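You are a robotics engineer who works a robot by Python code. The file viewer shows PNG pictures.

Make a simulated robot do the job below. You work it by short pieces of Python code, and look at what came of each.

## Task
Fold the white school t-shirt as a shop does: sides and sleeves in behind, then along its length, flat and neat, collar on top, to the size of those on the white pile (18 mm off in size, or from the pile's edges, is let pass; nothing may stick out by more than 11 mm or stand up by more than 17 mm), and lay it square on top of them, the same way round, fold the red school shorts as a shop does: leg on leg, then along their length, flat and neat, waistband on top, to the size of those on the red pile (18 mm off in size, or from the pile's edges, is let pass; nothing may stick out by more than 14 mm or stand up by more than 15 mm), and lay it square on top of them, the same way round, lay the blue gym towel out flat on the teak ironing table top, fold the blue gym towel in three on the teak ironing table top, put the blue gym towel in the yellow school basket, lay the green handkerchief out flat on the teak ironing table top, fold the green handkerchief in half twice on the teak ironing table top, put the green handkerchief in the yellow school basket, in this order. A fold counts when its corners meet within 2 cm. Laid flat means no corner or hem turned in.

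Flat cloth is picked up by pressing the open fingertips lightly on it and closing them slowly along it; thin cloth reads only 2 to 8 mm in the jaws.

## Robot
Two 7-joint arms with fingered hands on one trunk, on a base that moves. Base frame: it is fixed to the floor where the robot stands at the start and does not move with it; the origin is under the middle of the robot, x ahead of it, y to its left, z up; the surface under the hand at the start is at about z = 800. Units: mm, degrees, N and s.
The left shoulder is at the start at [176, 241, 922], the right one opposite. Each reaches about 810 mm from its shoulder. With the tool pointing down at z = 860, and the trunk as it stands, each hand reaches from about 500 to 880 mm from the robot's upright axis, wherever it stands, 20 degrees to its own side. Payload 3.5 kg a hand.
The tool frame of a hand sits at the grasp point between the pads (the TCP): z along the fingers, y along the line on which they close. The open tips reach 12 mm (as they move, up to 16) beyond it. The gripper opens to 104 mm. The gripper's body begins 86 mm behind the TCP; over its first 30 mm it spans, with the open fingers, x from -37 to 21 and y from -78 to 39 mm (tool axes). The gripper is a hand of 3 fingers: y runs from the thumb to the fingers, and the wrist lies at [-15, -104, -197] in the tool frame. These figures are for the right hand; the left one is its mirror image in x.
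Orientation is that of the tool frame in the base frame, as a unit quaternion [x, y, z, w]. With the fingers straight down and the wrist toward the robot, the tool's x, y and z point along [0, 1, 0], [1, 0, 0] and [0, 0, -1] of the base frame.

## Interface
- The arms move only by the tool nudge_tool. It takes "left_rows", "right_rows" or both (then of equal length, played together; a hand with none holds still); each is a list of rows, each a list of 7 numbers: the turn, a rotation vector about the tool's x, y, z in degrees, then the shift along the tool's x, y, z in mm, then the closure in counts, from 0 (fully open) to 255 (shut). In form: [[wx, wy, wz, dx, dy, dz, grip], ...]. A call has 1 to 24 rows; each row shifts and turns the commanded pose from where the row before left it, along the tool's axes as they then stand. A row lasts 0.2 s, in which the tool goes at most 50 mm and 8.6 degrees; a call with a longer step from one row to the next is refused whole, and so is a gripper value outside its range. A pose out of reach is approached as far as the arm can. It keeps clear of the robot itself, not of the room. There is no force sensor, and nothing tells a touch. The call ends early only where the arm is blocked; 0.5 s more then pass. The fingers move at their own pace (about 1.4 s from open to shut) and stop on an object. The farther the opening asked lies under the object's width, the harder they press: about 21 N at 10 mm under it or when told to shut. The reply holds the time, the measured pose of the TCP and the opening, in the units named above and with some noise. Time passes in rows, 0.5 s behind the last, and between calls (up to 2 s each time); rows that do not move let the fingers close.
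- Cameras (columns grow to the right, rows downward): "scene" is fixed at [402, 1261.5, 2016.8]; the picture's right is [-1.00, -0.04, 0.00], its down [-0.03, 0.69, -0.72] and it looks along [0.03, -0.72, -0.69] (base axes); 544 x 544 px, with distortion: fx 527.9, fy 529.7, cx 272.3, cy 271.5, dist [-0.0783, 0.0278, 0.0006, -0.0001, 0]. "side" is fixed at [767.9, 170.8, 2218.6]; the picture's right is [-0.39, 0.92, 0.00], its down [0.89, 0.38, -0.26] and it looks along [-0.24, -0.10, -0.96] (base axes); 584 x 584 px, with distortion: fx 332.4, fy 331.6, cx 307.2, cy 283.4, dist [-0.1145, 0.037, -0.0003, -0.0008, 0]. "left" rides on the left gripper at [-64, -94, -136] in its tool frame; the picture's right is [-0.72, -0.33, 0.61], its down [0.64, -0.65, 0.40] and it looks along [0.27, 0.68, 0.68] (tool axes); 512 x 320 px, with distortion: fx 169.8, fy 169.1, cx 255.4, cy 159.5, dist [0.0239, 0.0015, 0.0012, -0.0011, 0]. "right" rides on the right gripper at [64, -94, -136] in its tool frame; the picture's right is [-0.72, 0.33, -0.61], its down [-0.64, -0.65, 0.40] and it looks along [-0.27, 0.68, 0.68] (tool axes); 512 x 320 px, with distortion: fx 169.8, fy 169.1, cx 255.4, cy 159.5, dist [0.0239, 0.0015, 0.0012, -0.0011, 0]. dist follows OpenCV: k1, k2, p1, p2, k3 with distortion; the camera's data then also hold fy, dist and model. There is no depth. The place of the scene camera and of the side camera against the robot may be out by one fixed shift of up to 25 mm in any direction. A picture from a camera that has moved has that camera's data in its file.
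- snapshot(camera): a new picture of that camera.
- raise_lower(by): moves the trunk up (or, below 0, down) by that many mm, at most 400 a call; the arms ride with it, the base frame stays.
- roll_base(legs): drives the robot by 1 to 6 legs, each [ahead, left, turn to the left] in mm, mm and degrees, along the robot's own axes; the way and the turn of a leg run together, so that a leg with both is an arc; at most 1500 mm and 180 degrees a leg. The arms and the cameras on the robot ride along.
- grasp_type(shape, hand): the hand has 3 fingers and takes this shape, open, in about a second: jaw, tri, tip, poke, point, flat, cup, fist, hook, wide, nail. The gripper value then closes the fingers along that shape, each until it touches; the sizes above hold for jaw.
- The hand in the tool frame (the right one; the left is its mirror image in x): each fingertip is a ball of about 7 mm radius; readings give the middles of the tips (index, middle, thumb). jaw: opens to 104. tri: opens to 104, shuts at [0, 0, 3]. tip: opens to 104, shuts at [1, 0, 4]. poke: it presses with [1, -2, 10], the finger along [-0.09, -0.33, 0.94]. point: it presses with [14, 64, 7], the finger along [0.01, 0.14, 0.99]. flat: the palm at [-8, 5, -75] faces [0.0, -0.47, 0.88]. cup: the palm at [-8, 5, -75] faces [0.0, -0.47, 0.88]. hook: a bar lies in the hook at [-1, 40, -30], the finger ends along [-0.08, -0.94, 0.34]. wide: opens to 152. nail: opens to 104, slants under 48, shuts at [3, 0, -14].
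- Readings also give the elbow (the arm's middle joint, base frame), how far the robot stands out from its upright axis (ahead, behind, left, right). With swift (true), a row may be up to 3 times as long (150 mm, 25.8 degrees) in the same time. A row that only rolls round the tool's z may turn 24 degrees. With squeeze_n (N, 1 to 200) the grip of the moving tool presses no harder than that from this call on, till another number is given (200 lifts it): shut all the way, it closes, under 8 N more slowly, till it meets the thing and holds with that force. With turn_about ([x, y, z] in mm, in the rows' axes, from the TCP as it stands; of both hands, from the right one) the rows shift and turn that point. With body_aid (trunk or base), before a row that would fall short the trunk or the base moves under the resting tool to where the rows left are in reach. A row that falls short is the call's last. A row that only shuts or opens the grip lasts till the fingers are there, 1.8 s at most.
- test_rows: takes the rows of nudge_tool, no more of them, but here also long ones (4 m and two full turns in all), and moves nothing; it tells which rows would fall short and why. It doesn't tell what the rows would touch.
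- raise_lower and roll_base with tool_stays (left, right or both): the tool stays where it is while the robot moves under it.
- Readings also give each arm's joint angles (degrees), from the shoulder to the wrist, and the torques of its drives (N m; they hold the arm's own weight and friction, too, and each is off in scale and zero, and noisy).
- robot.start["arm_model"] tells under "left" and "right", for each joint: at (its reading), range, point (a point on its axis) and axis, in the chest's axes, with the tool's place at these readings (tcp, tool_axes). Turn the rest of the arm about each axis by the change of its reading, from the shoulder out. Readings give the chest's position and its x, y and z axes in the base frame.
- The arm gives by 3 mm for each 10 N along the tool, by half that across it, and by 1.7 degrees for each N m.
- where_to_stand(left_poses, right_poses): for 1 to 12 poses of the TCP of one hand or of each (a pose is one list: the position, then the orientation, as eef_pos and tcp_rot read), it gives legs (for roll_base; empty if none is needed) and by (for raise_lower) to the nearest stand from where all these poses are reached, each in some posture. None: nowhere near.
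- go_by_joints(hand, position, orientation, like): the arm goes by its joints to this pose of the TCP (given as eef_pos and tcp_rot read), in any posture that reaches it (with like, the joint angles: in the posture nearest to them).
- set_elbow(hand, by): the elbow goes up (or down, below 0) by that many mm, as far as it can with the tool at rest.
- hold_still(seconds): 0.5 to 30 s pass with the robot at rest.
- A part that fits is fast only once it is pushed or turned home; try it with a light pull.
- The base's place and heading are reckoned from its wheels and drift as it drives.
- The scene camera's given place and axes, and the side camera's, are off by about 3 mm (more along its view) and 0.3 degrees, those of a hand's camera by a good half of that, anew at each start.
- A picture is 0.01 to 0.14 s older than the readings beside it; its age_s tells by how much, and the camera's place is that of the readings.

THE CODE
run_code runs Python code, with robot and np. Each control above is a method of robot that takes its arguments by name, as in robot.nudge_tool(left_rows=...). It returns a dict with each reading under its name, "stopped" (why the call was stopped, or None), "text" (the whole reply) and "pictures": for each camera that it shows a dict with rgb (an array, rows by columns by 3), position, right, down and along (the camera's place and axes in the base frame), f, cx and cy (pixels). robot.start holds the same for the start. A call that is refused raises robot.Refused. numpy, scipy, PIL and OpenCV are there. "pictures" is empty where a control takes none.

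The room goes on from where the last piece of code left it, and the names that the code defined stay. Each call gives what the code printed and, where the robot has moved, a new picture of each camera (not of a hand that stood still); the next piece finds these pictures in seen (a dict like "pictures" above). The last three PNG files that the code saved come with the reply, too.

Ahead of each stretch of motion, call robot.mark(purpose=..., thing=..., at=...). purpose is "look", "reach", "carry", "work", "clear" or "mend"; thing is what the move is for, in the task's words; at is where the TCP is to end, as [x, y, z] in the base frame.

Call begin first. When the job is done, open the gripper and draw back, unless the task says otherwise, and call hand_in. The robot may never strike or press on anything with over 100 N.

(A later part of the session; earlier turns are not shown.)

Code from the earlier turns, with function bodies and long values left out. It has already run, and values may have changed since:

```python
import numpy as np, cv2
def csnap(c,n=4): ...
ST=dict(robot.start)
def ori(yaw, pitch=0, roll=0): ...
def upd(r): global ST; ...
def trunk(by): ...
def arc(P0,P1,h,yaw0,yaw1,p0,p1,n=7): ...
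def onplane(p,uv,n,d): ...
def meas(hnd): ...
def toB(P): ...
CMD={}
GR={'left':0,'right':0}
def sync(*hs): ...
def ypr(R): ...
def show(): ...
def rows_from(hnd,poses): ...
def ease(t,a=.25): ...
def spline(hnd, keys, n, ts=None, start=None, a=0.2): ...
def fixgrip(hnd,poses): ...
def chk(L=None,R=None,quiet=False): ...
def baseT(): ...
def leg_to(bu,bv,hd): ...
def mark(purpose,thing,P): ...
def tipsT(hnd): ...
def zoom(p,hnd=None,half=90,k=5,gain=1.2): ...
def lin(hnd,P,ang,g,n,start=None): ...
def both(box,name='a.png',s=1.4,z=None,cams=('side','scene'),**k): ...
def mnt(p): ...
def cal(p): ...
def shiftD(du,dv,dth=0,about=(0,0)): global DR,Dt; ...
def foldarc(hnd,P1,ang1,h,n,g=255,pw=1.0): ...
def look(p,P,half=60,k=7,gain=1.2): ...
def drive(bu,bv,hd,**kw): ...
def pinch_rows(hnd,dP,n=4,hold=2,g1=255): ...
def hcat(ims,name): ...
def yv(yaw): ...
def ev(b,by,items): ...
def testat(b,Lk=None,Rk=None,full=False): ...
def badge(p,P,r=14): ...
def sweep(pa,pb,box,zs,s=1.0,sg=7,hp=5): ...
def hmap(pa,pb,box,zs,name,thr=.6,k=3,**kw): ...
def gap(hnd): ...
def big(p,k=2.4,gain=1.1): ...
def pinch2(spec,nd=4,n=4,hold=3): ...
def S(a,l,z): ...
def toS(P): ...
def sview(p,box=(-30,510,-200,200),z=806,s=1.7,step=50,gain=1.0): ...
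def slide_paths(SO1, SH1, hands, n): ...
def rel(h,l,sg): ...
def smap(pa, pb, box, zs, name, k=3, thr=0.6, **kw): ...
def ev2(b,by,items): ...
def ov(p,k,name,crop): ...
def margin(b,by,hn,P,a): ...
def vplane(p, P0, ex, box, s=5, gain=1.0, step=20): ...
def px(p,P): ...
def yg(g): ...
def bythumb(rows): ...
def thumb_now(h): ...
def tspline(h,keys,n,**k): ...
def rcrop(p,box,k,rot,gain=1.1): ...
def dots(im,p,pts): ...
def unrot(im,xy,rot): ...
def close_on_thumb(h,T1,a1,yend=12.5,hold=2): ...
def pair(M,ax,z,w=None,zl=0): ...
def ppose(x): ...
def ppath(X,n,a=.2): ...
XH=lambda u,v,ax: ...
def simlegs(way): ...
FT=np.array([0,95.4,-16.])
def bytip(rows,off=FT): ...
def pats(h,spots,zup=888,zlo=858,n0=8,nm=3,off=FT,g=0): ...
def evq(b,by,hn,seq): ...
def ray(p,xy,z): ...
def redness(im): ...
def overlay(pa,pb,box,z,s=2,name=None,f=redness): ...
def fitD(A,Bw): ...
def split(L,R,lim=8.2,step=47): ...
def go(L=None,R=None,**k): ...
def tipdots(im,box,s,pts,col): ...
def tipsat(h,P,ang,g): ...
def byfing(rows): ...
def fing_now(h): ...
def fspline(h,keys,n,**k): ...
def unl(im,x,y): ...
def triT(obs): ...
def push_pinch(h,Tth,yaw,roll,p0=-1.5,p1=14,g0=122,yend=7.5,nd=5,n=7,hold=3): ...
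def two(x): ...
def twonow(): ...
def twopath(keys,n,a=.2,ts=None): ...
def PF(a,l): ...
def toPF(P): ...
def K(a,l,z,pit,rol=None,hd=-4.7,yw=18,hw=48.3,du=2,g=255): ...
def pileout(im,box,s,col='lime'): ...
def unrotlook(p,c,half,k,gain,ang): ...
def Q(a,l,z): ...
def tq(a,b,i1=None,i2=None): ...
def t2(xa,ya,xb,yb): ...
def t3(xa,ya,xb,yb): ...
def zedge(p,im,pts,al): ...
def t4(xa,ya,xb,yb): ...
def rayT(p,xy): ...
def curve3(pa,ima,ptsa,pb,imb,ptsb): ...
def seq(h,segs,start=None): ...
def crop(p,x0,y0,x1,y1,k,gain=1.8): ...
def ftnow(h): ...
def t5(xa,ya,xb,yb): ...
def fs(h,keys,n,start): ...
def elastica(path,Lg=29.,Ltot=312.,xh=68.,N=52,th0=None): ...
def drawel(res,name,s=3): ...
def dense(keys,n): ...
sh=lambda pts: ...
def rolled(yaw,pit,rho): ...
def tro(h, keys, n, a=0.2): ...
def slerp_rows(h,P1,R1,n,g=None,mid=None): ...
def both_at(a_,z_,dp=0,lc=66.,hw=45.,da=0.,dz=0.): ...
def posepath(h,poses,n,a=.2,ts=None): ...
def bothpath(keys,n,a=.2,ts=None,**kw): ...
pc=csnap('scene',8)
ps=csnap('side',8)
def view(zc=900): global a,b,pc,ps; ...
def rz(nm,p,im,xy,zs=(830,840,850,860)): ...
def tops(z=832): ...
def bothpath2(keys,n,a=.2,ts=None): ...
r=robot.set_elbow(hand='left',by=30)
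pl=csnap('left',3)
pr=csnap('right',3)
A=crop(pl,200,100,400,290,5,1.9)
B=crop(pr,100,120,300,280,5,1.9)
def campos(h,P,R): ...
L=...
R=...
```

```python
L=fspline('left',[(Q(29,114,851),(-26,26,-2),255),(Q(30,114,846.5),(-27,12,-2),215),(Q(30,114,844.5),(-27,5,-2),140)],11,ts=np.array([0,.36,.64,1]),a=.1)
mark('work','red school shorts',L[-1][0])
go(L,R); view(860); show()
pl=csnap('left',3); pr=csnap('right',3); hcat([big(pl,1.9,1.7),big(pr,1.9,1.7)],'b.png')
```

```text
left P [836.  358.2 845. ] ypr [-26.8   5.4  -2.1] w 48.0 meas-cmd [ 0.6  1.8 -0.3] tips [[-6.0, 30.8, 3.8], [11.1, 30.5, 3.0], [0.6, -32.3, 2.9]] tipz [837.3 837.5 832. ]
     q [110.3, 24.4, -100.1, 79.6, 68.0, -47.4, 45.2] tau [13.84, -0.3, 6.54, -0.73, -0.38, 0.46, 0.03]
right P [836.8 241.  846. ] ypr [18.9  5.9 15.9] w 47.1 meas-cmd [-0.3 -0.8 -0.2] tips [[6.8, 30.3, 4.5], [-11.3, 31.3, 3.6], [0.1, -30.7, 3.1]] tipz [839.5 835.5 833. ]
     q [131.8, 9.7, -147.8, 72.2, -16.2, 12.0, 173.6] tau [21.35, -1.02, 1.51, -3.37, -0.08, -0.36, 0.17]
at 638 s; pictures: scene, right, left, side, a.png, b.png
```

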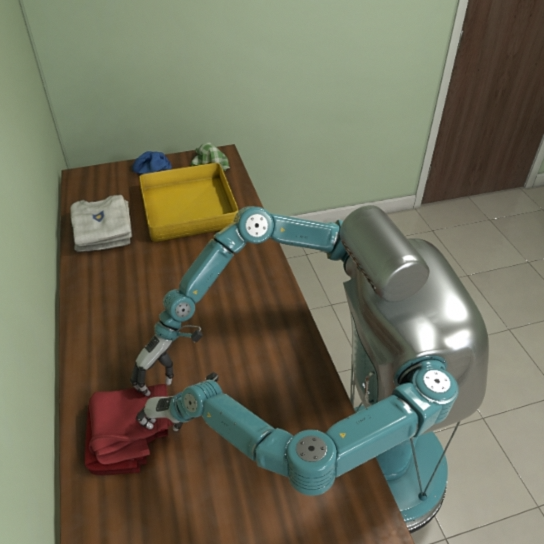

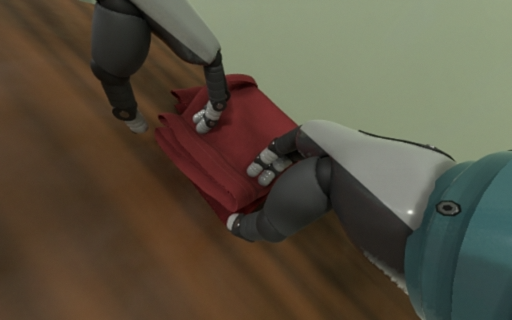

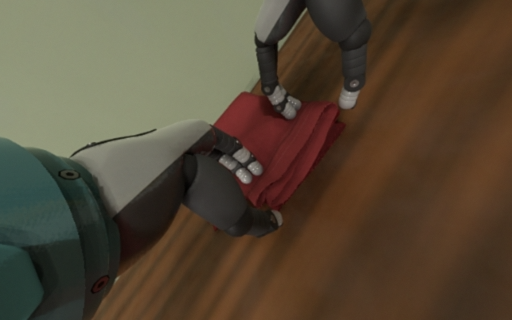

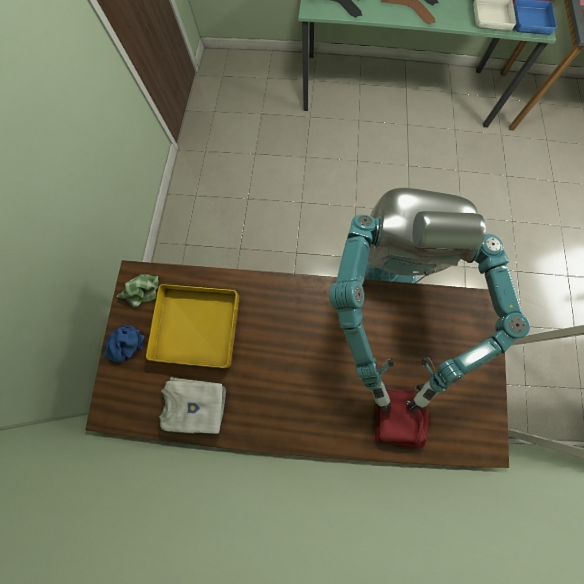

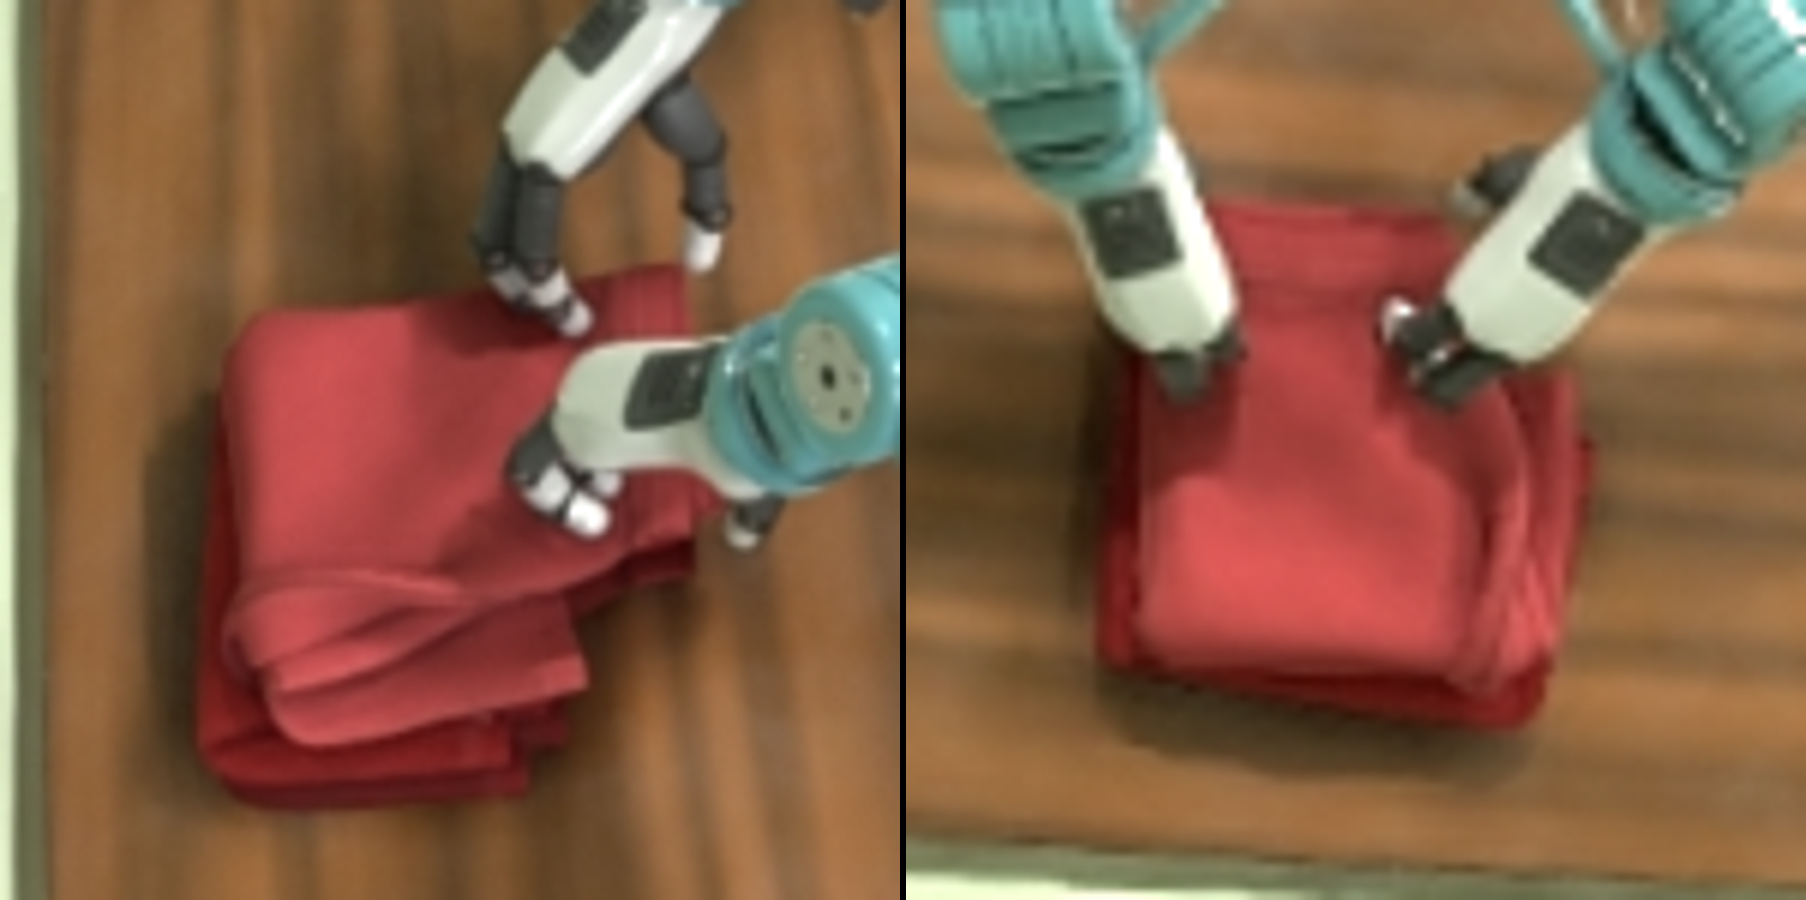

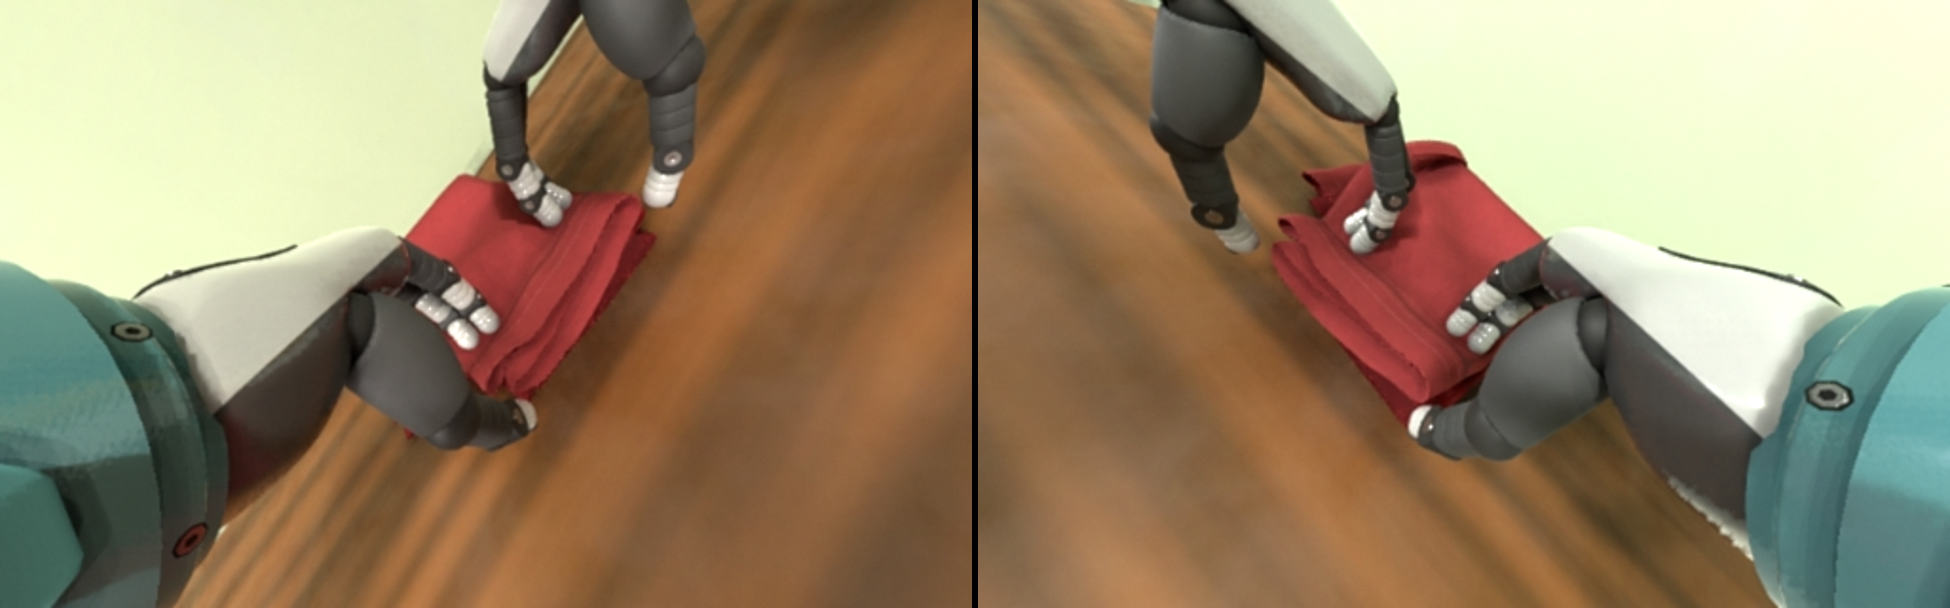

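```python
tops(838)
A=crop(pl,190,70,370,240,5,1.9); B=crop(pr,135,60,315,230,5,1.9); hcat([A,B],'a.png')
print(baseT(), ST['left_elbow'],ST['right_elbow'], ST.get('chest'))
```

```text
(np.float64(143.332081613057), np.float64(348.6791721688953), np.float64(-4.421571909356061)) [363.2, 787.3, 1065.8] [477.3, 180.7, 1157.9] None
at 638 s; pictures: b.png, a.png
```

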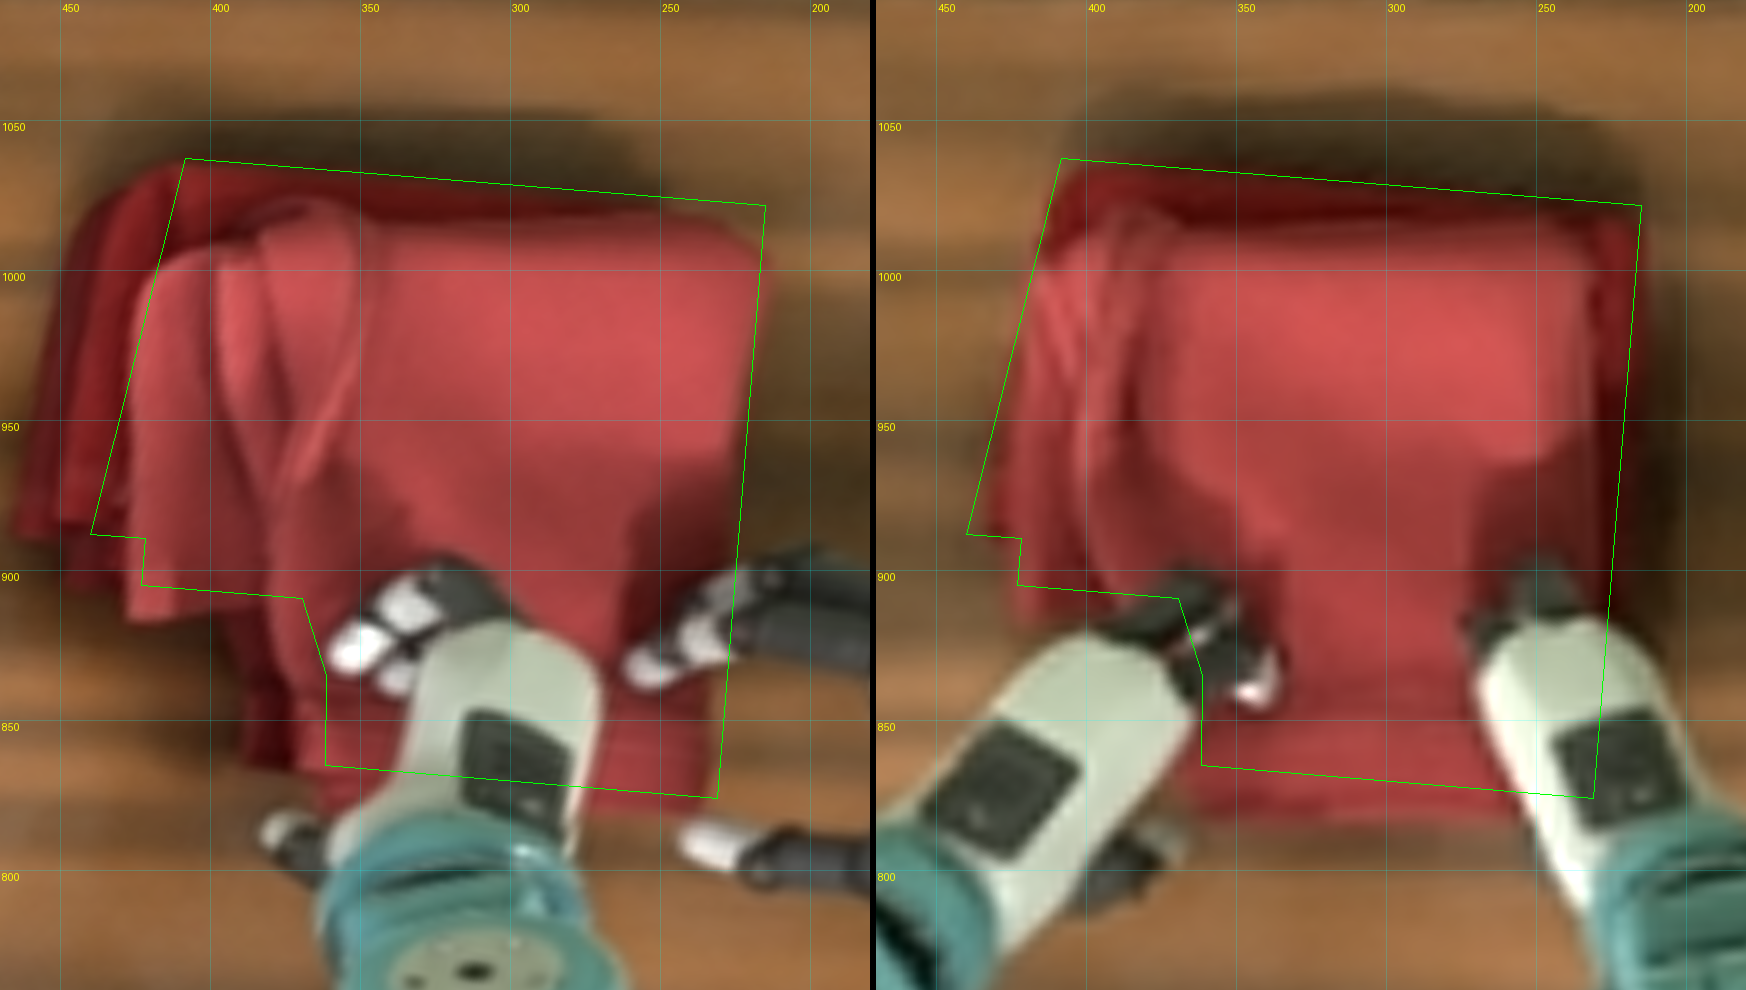

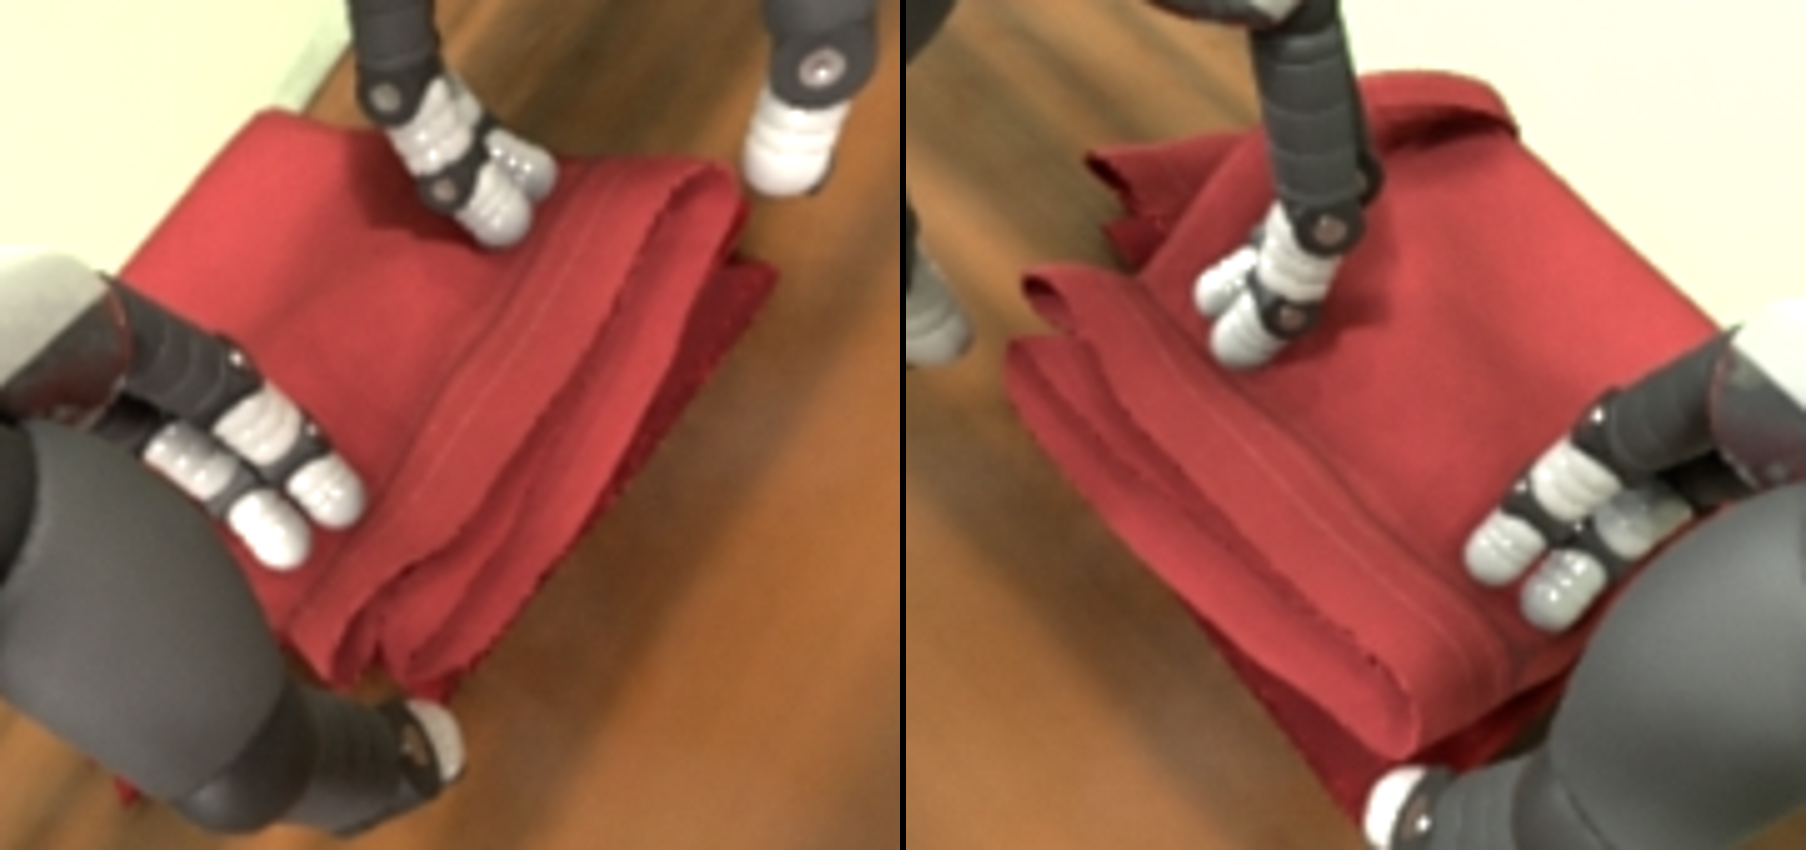

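```python
print('O left',t4(335,682,1024-906,277))
print('I left',t4(418,690,1008-906,347))
print('crease',t4(722,168,1415-906,715))
print('I hem left',t4(122,800,1088-906,158))
for nm,p,im,xy in [('low ply mid',pl,A,(600,490)),('low ply',pl,A,(500,610)),('low ply r',pl,A,(700,285)),('low ply mid R',pr,B,(1180-906,590)),('low R',pr,B,(1060-906,450)),('top mid',pl,A,(560,375))]:
    rz(nm,p,im,xy,(825,830,835,840))
print(t3(240,600,1465-906,690), t3(330,572,1480-906,600))
```

```text
O left (array([ -9.7, 138.1, 850. ]), array([0.1, 0.1]))
I left (array([-17.1, 130.4, 838.3]), array([0.1, 0.1]))
crease (array([ -7.7,  11.3, 844.8]), array([0.8, 0.8]))
I hem left (array([ 44. , 200.7, 831.1]), array([1.4, 1.4]))
low ply mid [(825, [-15.0, 77.0]), (830, [-19.0, 78.0]), (835, [-22.0, 79.0]), (840, [-26.0, 80.0])]
low ply [(825, [-12.0, 109.0]), (830, [-16.0, 109.0]), (835, [-19.0, 109.0]), (840, [-23.0, 109.0])]
low ply r [(825, [-6.0, 26.0]), (830, [-10.0, 29.0]), (835, [-13.0, 32.0]), (840, [-17.0, 35.0])]
low ply mid R [(825, [-16.0, 66.0]), (830, [-19.0, 64.0]), (835, [-22.0, 62.0]), (840, [-24.0, 59.0])]
low R [(825, [-16.0, 110.0]), (830, [-19.0, 107.0]), (835, [-22.0, 103.0]), (840, [-24.0, 99.0])]
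top mid [(825, [12.0, 56.0]), (830, [7.0, 58.0]), (835, [3.0, 60.0]), (840, [-2.0, 62.0])]
(array([176.9, 152.4, 865. ]), array([2.1, 2.1])) (array([138.7, 151.9, 874.1]), array([1.4, 1.4]))
at 638 s; pictures: none, as the robot has not moved
```

```python
def tcp_for(Ft,ang): return np.array(Ft)-ori(*ang)@FT
PL0,PR0=CMD['left'][0].copy(),CMD['right'][0].copy()
angL=(-18,22,0); angR=(2,22,0)
L=spline('left',[(PL0+[0,0,22],(-27,8,-2),130),(tcp_for(Q(130,178,905),angL),angL,60)],10,ts=np.array([0,.3,1]))
R=spline('right',[(PR0+[0,0,22],(17,9,13),130),(tcp_for(Q(115,16,895),angR),angR,60)],10,ts=np.array([0,.3,1]))
print(chk(L,R))
print([np.linalg.norm(campos('left',P,Rm)-campos('right',P2,R2)).round(0) for (P,Rm,g),(P2,R2,g2) in zip(L,R)])
print(L[-1][0],R[-1][0])
for rows in (L,R): print([ (P+Rm@np.array([0,-yg(g),3.])).round(0).tolist() for P,Rm,g in rows])
```

```text
left 10 max turn 3.8 max step 22.1
right 10 max turn 5.4 max step 9.5
right hand would fall short: row 1, 3, 5, 6, 7, 8, 9 (row 1: joint 3, 7 at its end (1 is at the shoulder); short by 4.0 mm and 2.0 degrees; another posture of the arm reaches the last pose; with body_aid the robot looks for a place from which the rows are in reach)
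left fingertips at the last pose, as now bent (base frame): [[761.0, 647.0, 863.0], [762.0, 664.0, 864.0], [703.0, 655.0, 840.0]]
right fingertips at the last pose, as now bent (base frame): [[777.0, 476.0, 851.0], [782.0, 460.0, 852.0], [724.0, 453.0, 830.0]]
False
[np.float64(116.0), np.float64(115.0), np.float64(113.0), np.float64(111.0), np.float64(110.0), np.float64(110.0), np.float64(111.0), np.float64(112.0), np.float64(113.0), np.float64(114.0)]
[889.72414236 423.23087706 854.42758932] [857.51491357 234.64546996 844.42758932]
[[808.0, 370.0, 843.0], [807.0, 370.0, 852.0], [807.0, 371.0, 859.0], [806.0, 372.0, 859.0], [809.0, 378.0, 857.0], [816.0, 388.0, 854.0], [825.0, 402.0, 850.0], [836.0, 418.0, 843.0], [845.0, 432.0, 836.0], [849.0, 436.0, 834.0]]
[[807.0, 234.0, 843.0], [807.0, 234.0, 852.0], [806.0, 234.0, 860.0], [805.0, 234.0, 860.0], [805.0, 234.0, 858.0], [806.0, 234.0, 854.0], [808.0, 234.0, 848.0], [811.0, 233.0, 838.0], [814.0, 233.0, 828.0], [815.0, 233.0, 824.0]]
at 638 s; pictures: scene, side
```

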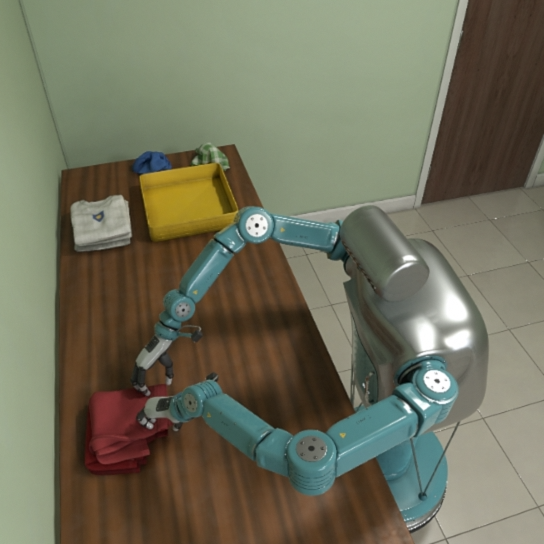

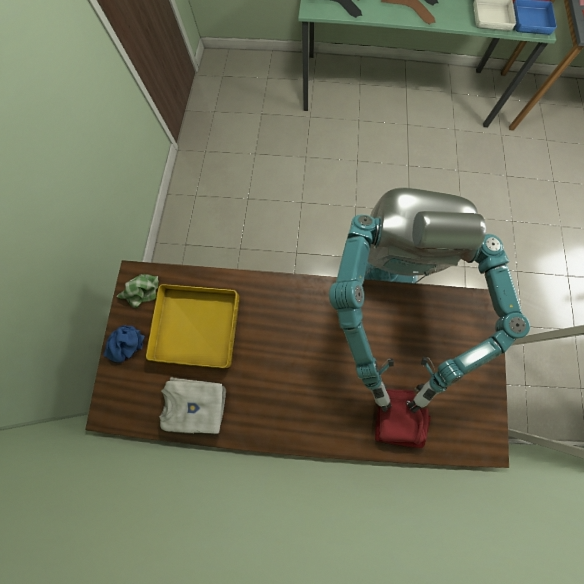

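```python
import io,contextlib
def tst(L=None,R=None):
    kw={}
    if L: kw['left_rows']=rows_from('left',L)
    if R: kw['right_rows']=rows_from('right',R)
    t=robot.test_rows(**kw)['text']; return t.split('\n')[0][:230]
for nm,keys in [('rev',[(PR0+[0,0,25],(19,16,19),140),(PR0+[0,0,60],(19,28,22),140)]),
                ('yaw-',[(PR0+[0,0,25],(10,8,15),140),(PR0+[0,0,60],(2,14,10),140)]),
                ('yaw+',[(PR0+[0,0,25],(26,8,15),140),(PR0+[0,0,60],(34,14,15),140)]),
                ('roll-',[(PR0+[0,0,25],(18,8,5),140),(PR0+[0,0,60],(18,14,-5),140)]),
                ('roll+',[(PR0+[0,0,25],(18,8,24),140),(PR0+[0,0,60],(18,14,32),140)]),
                ('back',[(PR0+[-8,0,25],(18,6,15),140),(PR0+[-40,0,60],(18,6,15),140)]),
                ('pitch-',[(PR0+[0,0,25],(18,0,15),140),(PR0+[0,0,60],(18,-6,15),140)]),
                ('up',[(PR0+[0,0,25],(18,6,15),140),(PR0+[0,0,60],(18,6,15),140)])]:
    print(nm,tst(None,spline('right',keys,6)))
```

```text
rev every row is in reach
yaw- right hand would fall short: row 1, 2, 3, 4, 5, 6 (row 1: joint 3, 7 at its end (1 is at the shoulder); short by 6.0 mm and 3.0 degrees; another posture of the arm reaches the last pose; with body_aid the robot looks for a place f
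yaw+ every row is in reach
roll- right hand would fall short: row 1, 2, 3, 4, 5 (row 1: joint 3, 7 at its end (1 is at the shoulder); short by 5.0 mm and 3.0 degrees; another posture of the arm reaches the last pose; with body_aid the robot looks for a place from
roll+ every row is in reach
back right hand would fall short: row 1, 4 (row 1: joint 3, 7 at its end (1 is at the shoulder); short by 7.0 mm and 2.0 degrees; another posture of the arm reaches the last pose; with body_aid the robot looks for a place from which th
pitch- right hand would fall short: row 1 (row 1: joint 3, 7 at its end (1 is at the shoulder); short by 5.0 mm and 2.0 degrees; another posture of the arm reaches the last pose; with body_aid the robot looks for a place from which the r
up right hand would fall short: row 1 (row 1: joint 3, 7 at its end (1 is at the shoulder); short by 6.0 mm and 2.0 degrees; another posture of the arm reaches the last pose; with body_aid the robot looks for a place from which the r
at 638 s; pictures: scene, side
```

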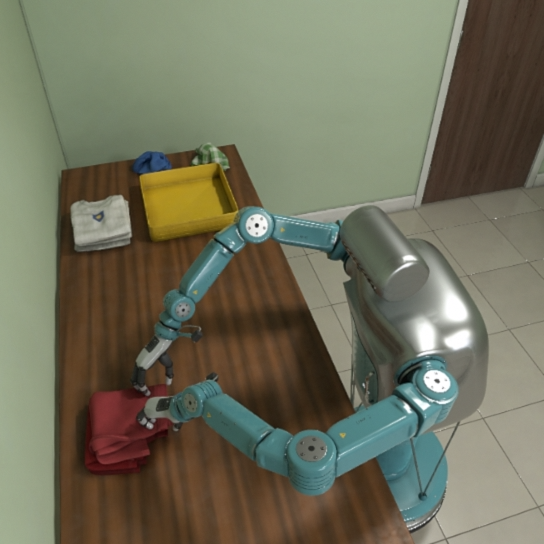

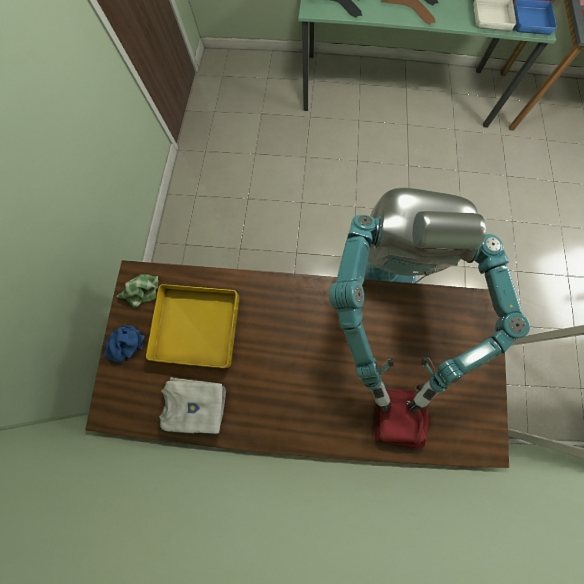

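```python
angL=(-18,24,0); angR=(6,30,4)
L=spline('left',[(PL0+[0,0,25],(-27,10,-2),140),(PL0+[10,15,55],(-24,18,-1),140),(tcp_for(Q(130,180,945),angL),angL,140)],11,ts=np.array([0,.28,.55,1]))
R=spline('right',[(PR0+[0,0,25],(19,16,19),140),(PR0+[4,0,55],(19,30,21),140),(tcp_for(Q(112,14,950),angR),angR,140)],11,ts=np.array([0,.28,.55,1]))
t=tst(L,R); print(t)
print([int(np.linalg.norm(campos('left',P,Rm)-campos('right',P2,R2))) for (P,Rm,g),(P2,R2,g2) in zip(L,R)])
for rows in (L,R): print([ int((P+Rm@np.array([0,-yg(g),3.]))[2]) for P,Rm,g in rows])
if 'every' in t:
    mark('clear','red school shorts',L[-1][0])
    go(L,R); show(); print(ST['left_elbow'],ST['right_elbow'])
    view(860); tops(838)
    pl=csnap('left',3); pr=csnap('right',3); hcat([big(pl,1.9,1.7),big(pr,1.9,1.7)],'c.png')
```

```text
every row is in reach
[117, 122, 128, 132, 138, 143, 146, 144, 140, 137, 136]
[841, 847, 856, 867, 881, 887, 886, 884, 881, 877, 876]
[841, 847, 855, 865, 877, 884, 883, 881, 877, 872, 870]
left P [891.  426.9 894.2] ypr [-17.8  24.2  -0.2] w 47.8 meas-cmd [-0.6  2.2  2.6] tips [[-5.8, 30.5, 3.9], [11.1, 30.5, 3.0], [0.6, -32.3, 2.9]] tipz [896.2 896.9 871.3]
     q [107.1, 35.0, -97.3, 86.3, 38.5, -42.0, 65.4] tau [13.2, 0.54, 6.49, -0.55, -0.55, 0.38, 0.06]
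right P [861.7 232.2 889.6] ypr [ 6.4 29.5  4.3] w 47.1 meas-cmd [-0.4 -0.   1. ] tips [[6.8, 30.3, 4.5], [-11.3, 31.3, 3.6], [0.1, -30.7, 3.1]] tipz [894.1 894.  864.9]
     q [133.4, 10.4, -142.6, 89.9, 21.8, -37.1, 131.9] tau [20.52, -0.22, 2.43, -3.88, -0.28, -0.64, 0.14]
[323.0, 829.4, 1059.9] [472.1, 177.8, 1177.5]
at 642 s; pictures: scene, right, left, side, a.png, b.png, c.png
```

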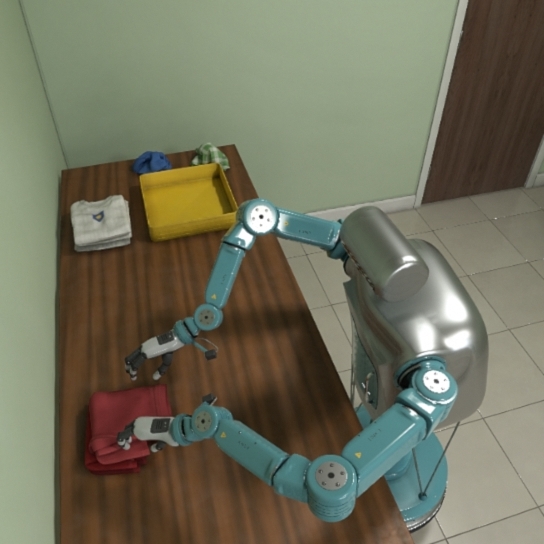

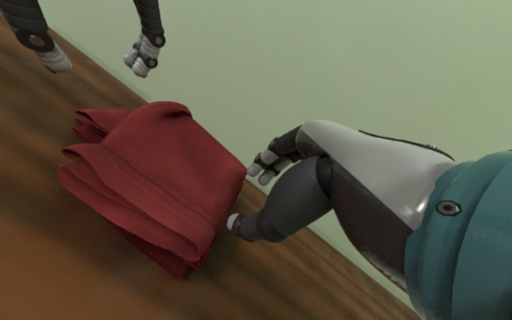

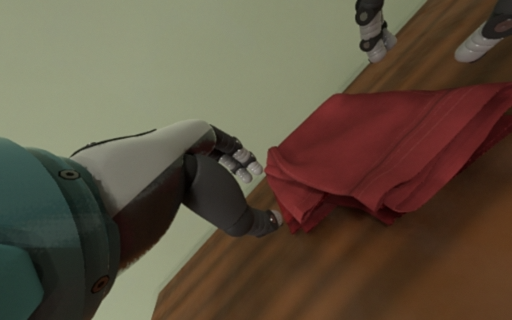

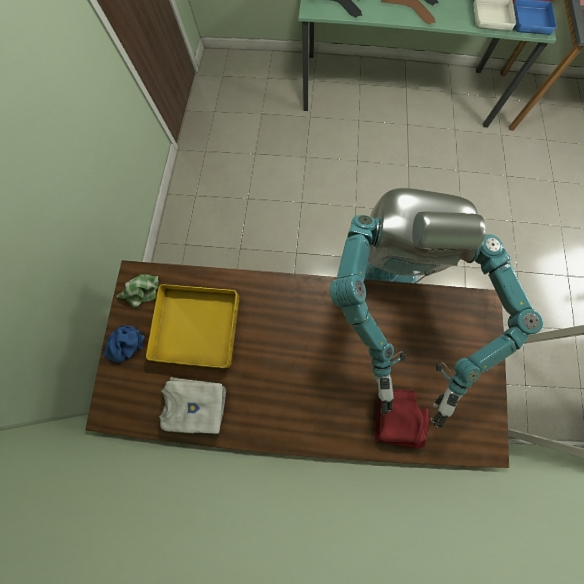

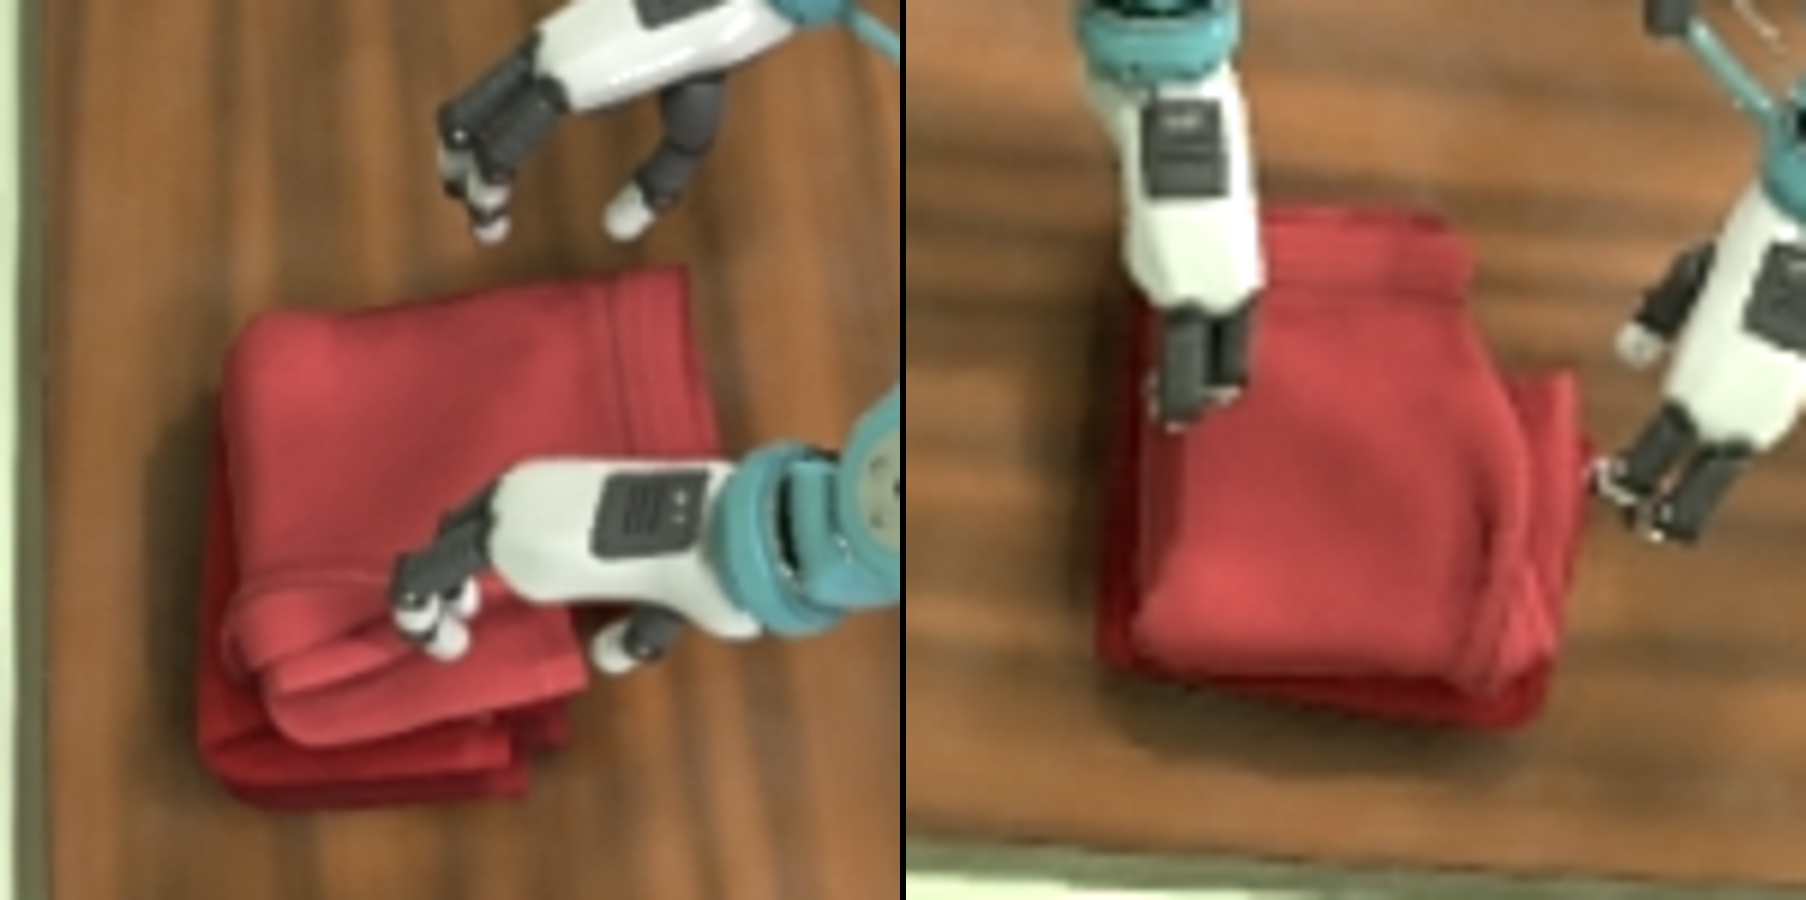

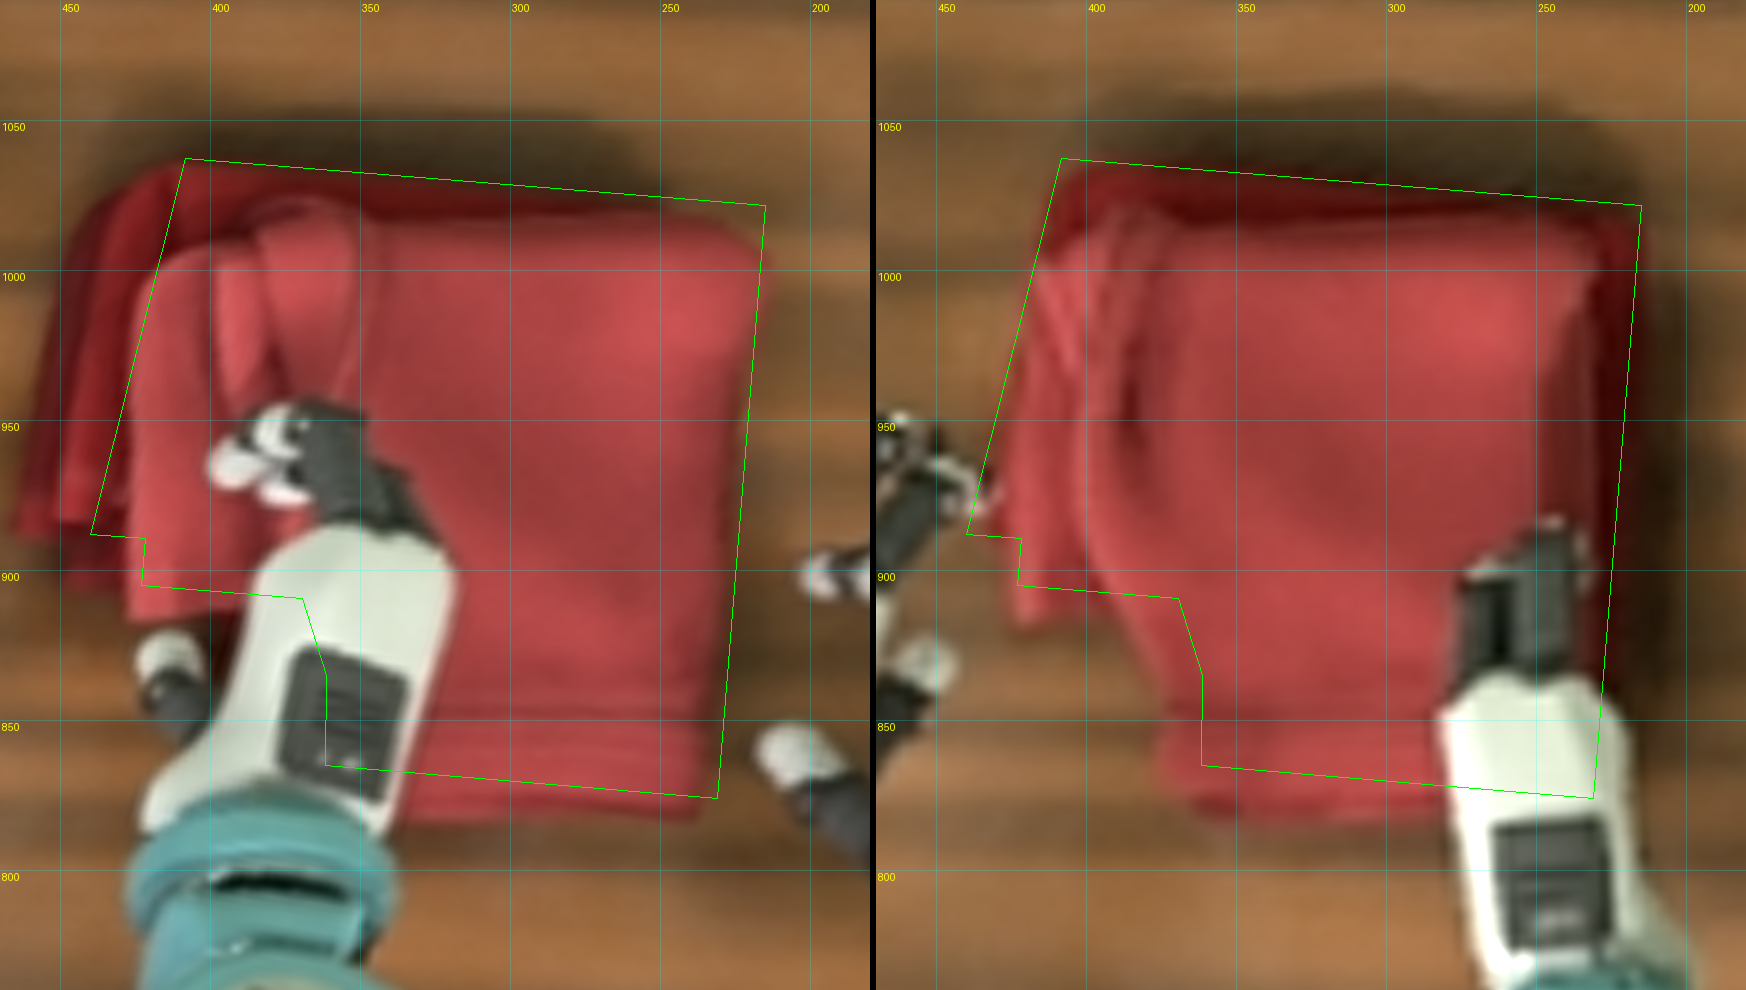

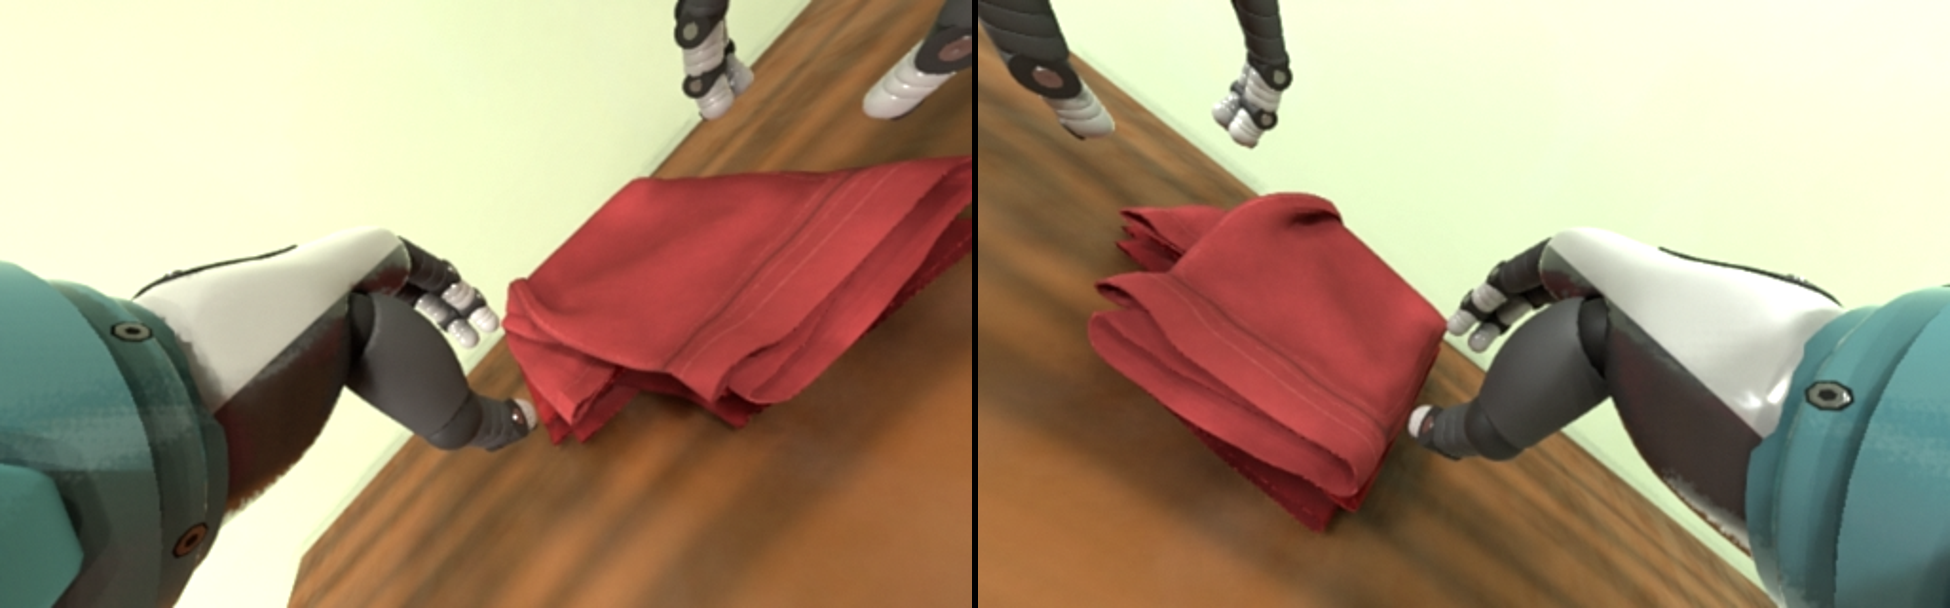

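```python
mark('reach','red school shorts',CMD['left'][0])
for h in ('left','right'):
    r=robot.grasp_type(shape='flat',hand=h); upd(r); GR[h]=0
show()
for h in ('left','right'): print(h,[np.r_[toPF(t[:2]),t[2]].round(1) for t in tipsT(h)], ftnow(h))
view(860)
g=hmap(pc,ps,(790,1060,200,460),np.arange(822,890,1.5),'b.png',k=3)
```

```text
left P [891.2 426.9 894. ] ypr [-17.8  24.2  -0.2] w 96.2 meas-cmd [-0.4  2.3  2.4] tips [[-11.8, 96.4, -24.5], [10.7, 105.7, -19.8], [-40.2, 55.9, -47.6]] tipz [949.  948.4 953.5]
     q [107.1, 35.0, -97.3, 86.3, 38.4, -42.0, 65.4] tau [13.4, 0.39, 7.07, -0.45, -0.53, 0.41, 0.08]
right P [861.8 232.5 889.2] ypr [ 6.3 29.3  4.3] w 96.0 meas-cmd [-0.3  0.3  0.6] tips [[10.9, 92.4, -20.3], [-10.9, 103.9, -17.1], [46.2, 53.3, -45.5]] tipz [945.8 946.9 951.2]
     q [133.4, 10.4, -142.7, 89.9, 21.8, -37.1, 131.9] tau [20.46, 0.42, 2.4, -3.72, -0.39, -0.88, 0.24]
left [array([124.1, 171.9, 956. ]), array([139.3, 191.4, 955.4]), array([ 72.5, 154.7, 960.5])] (array([968.31179184, 399.74272351, 945.        ]), array([-18.,  24.,   0.]), 0)
right [array([105.7,  24.1, 952.8]), array([121.3,   4.7, 953.9]), array([ 53.5,  49.6, 958.2])] (array([936.77052644, 235.77581045, 950.        ]), array([ 6., 30.,  4.]), 0)
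at 643 s; pictures: scene, right, left, side, a.png, b.png
```

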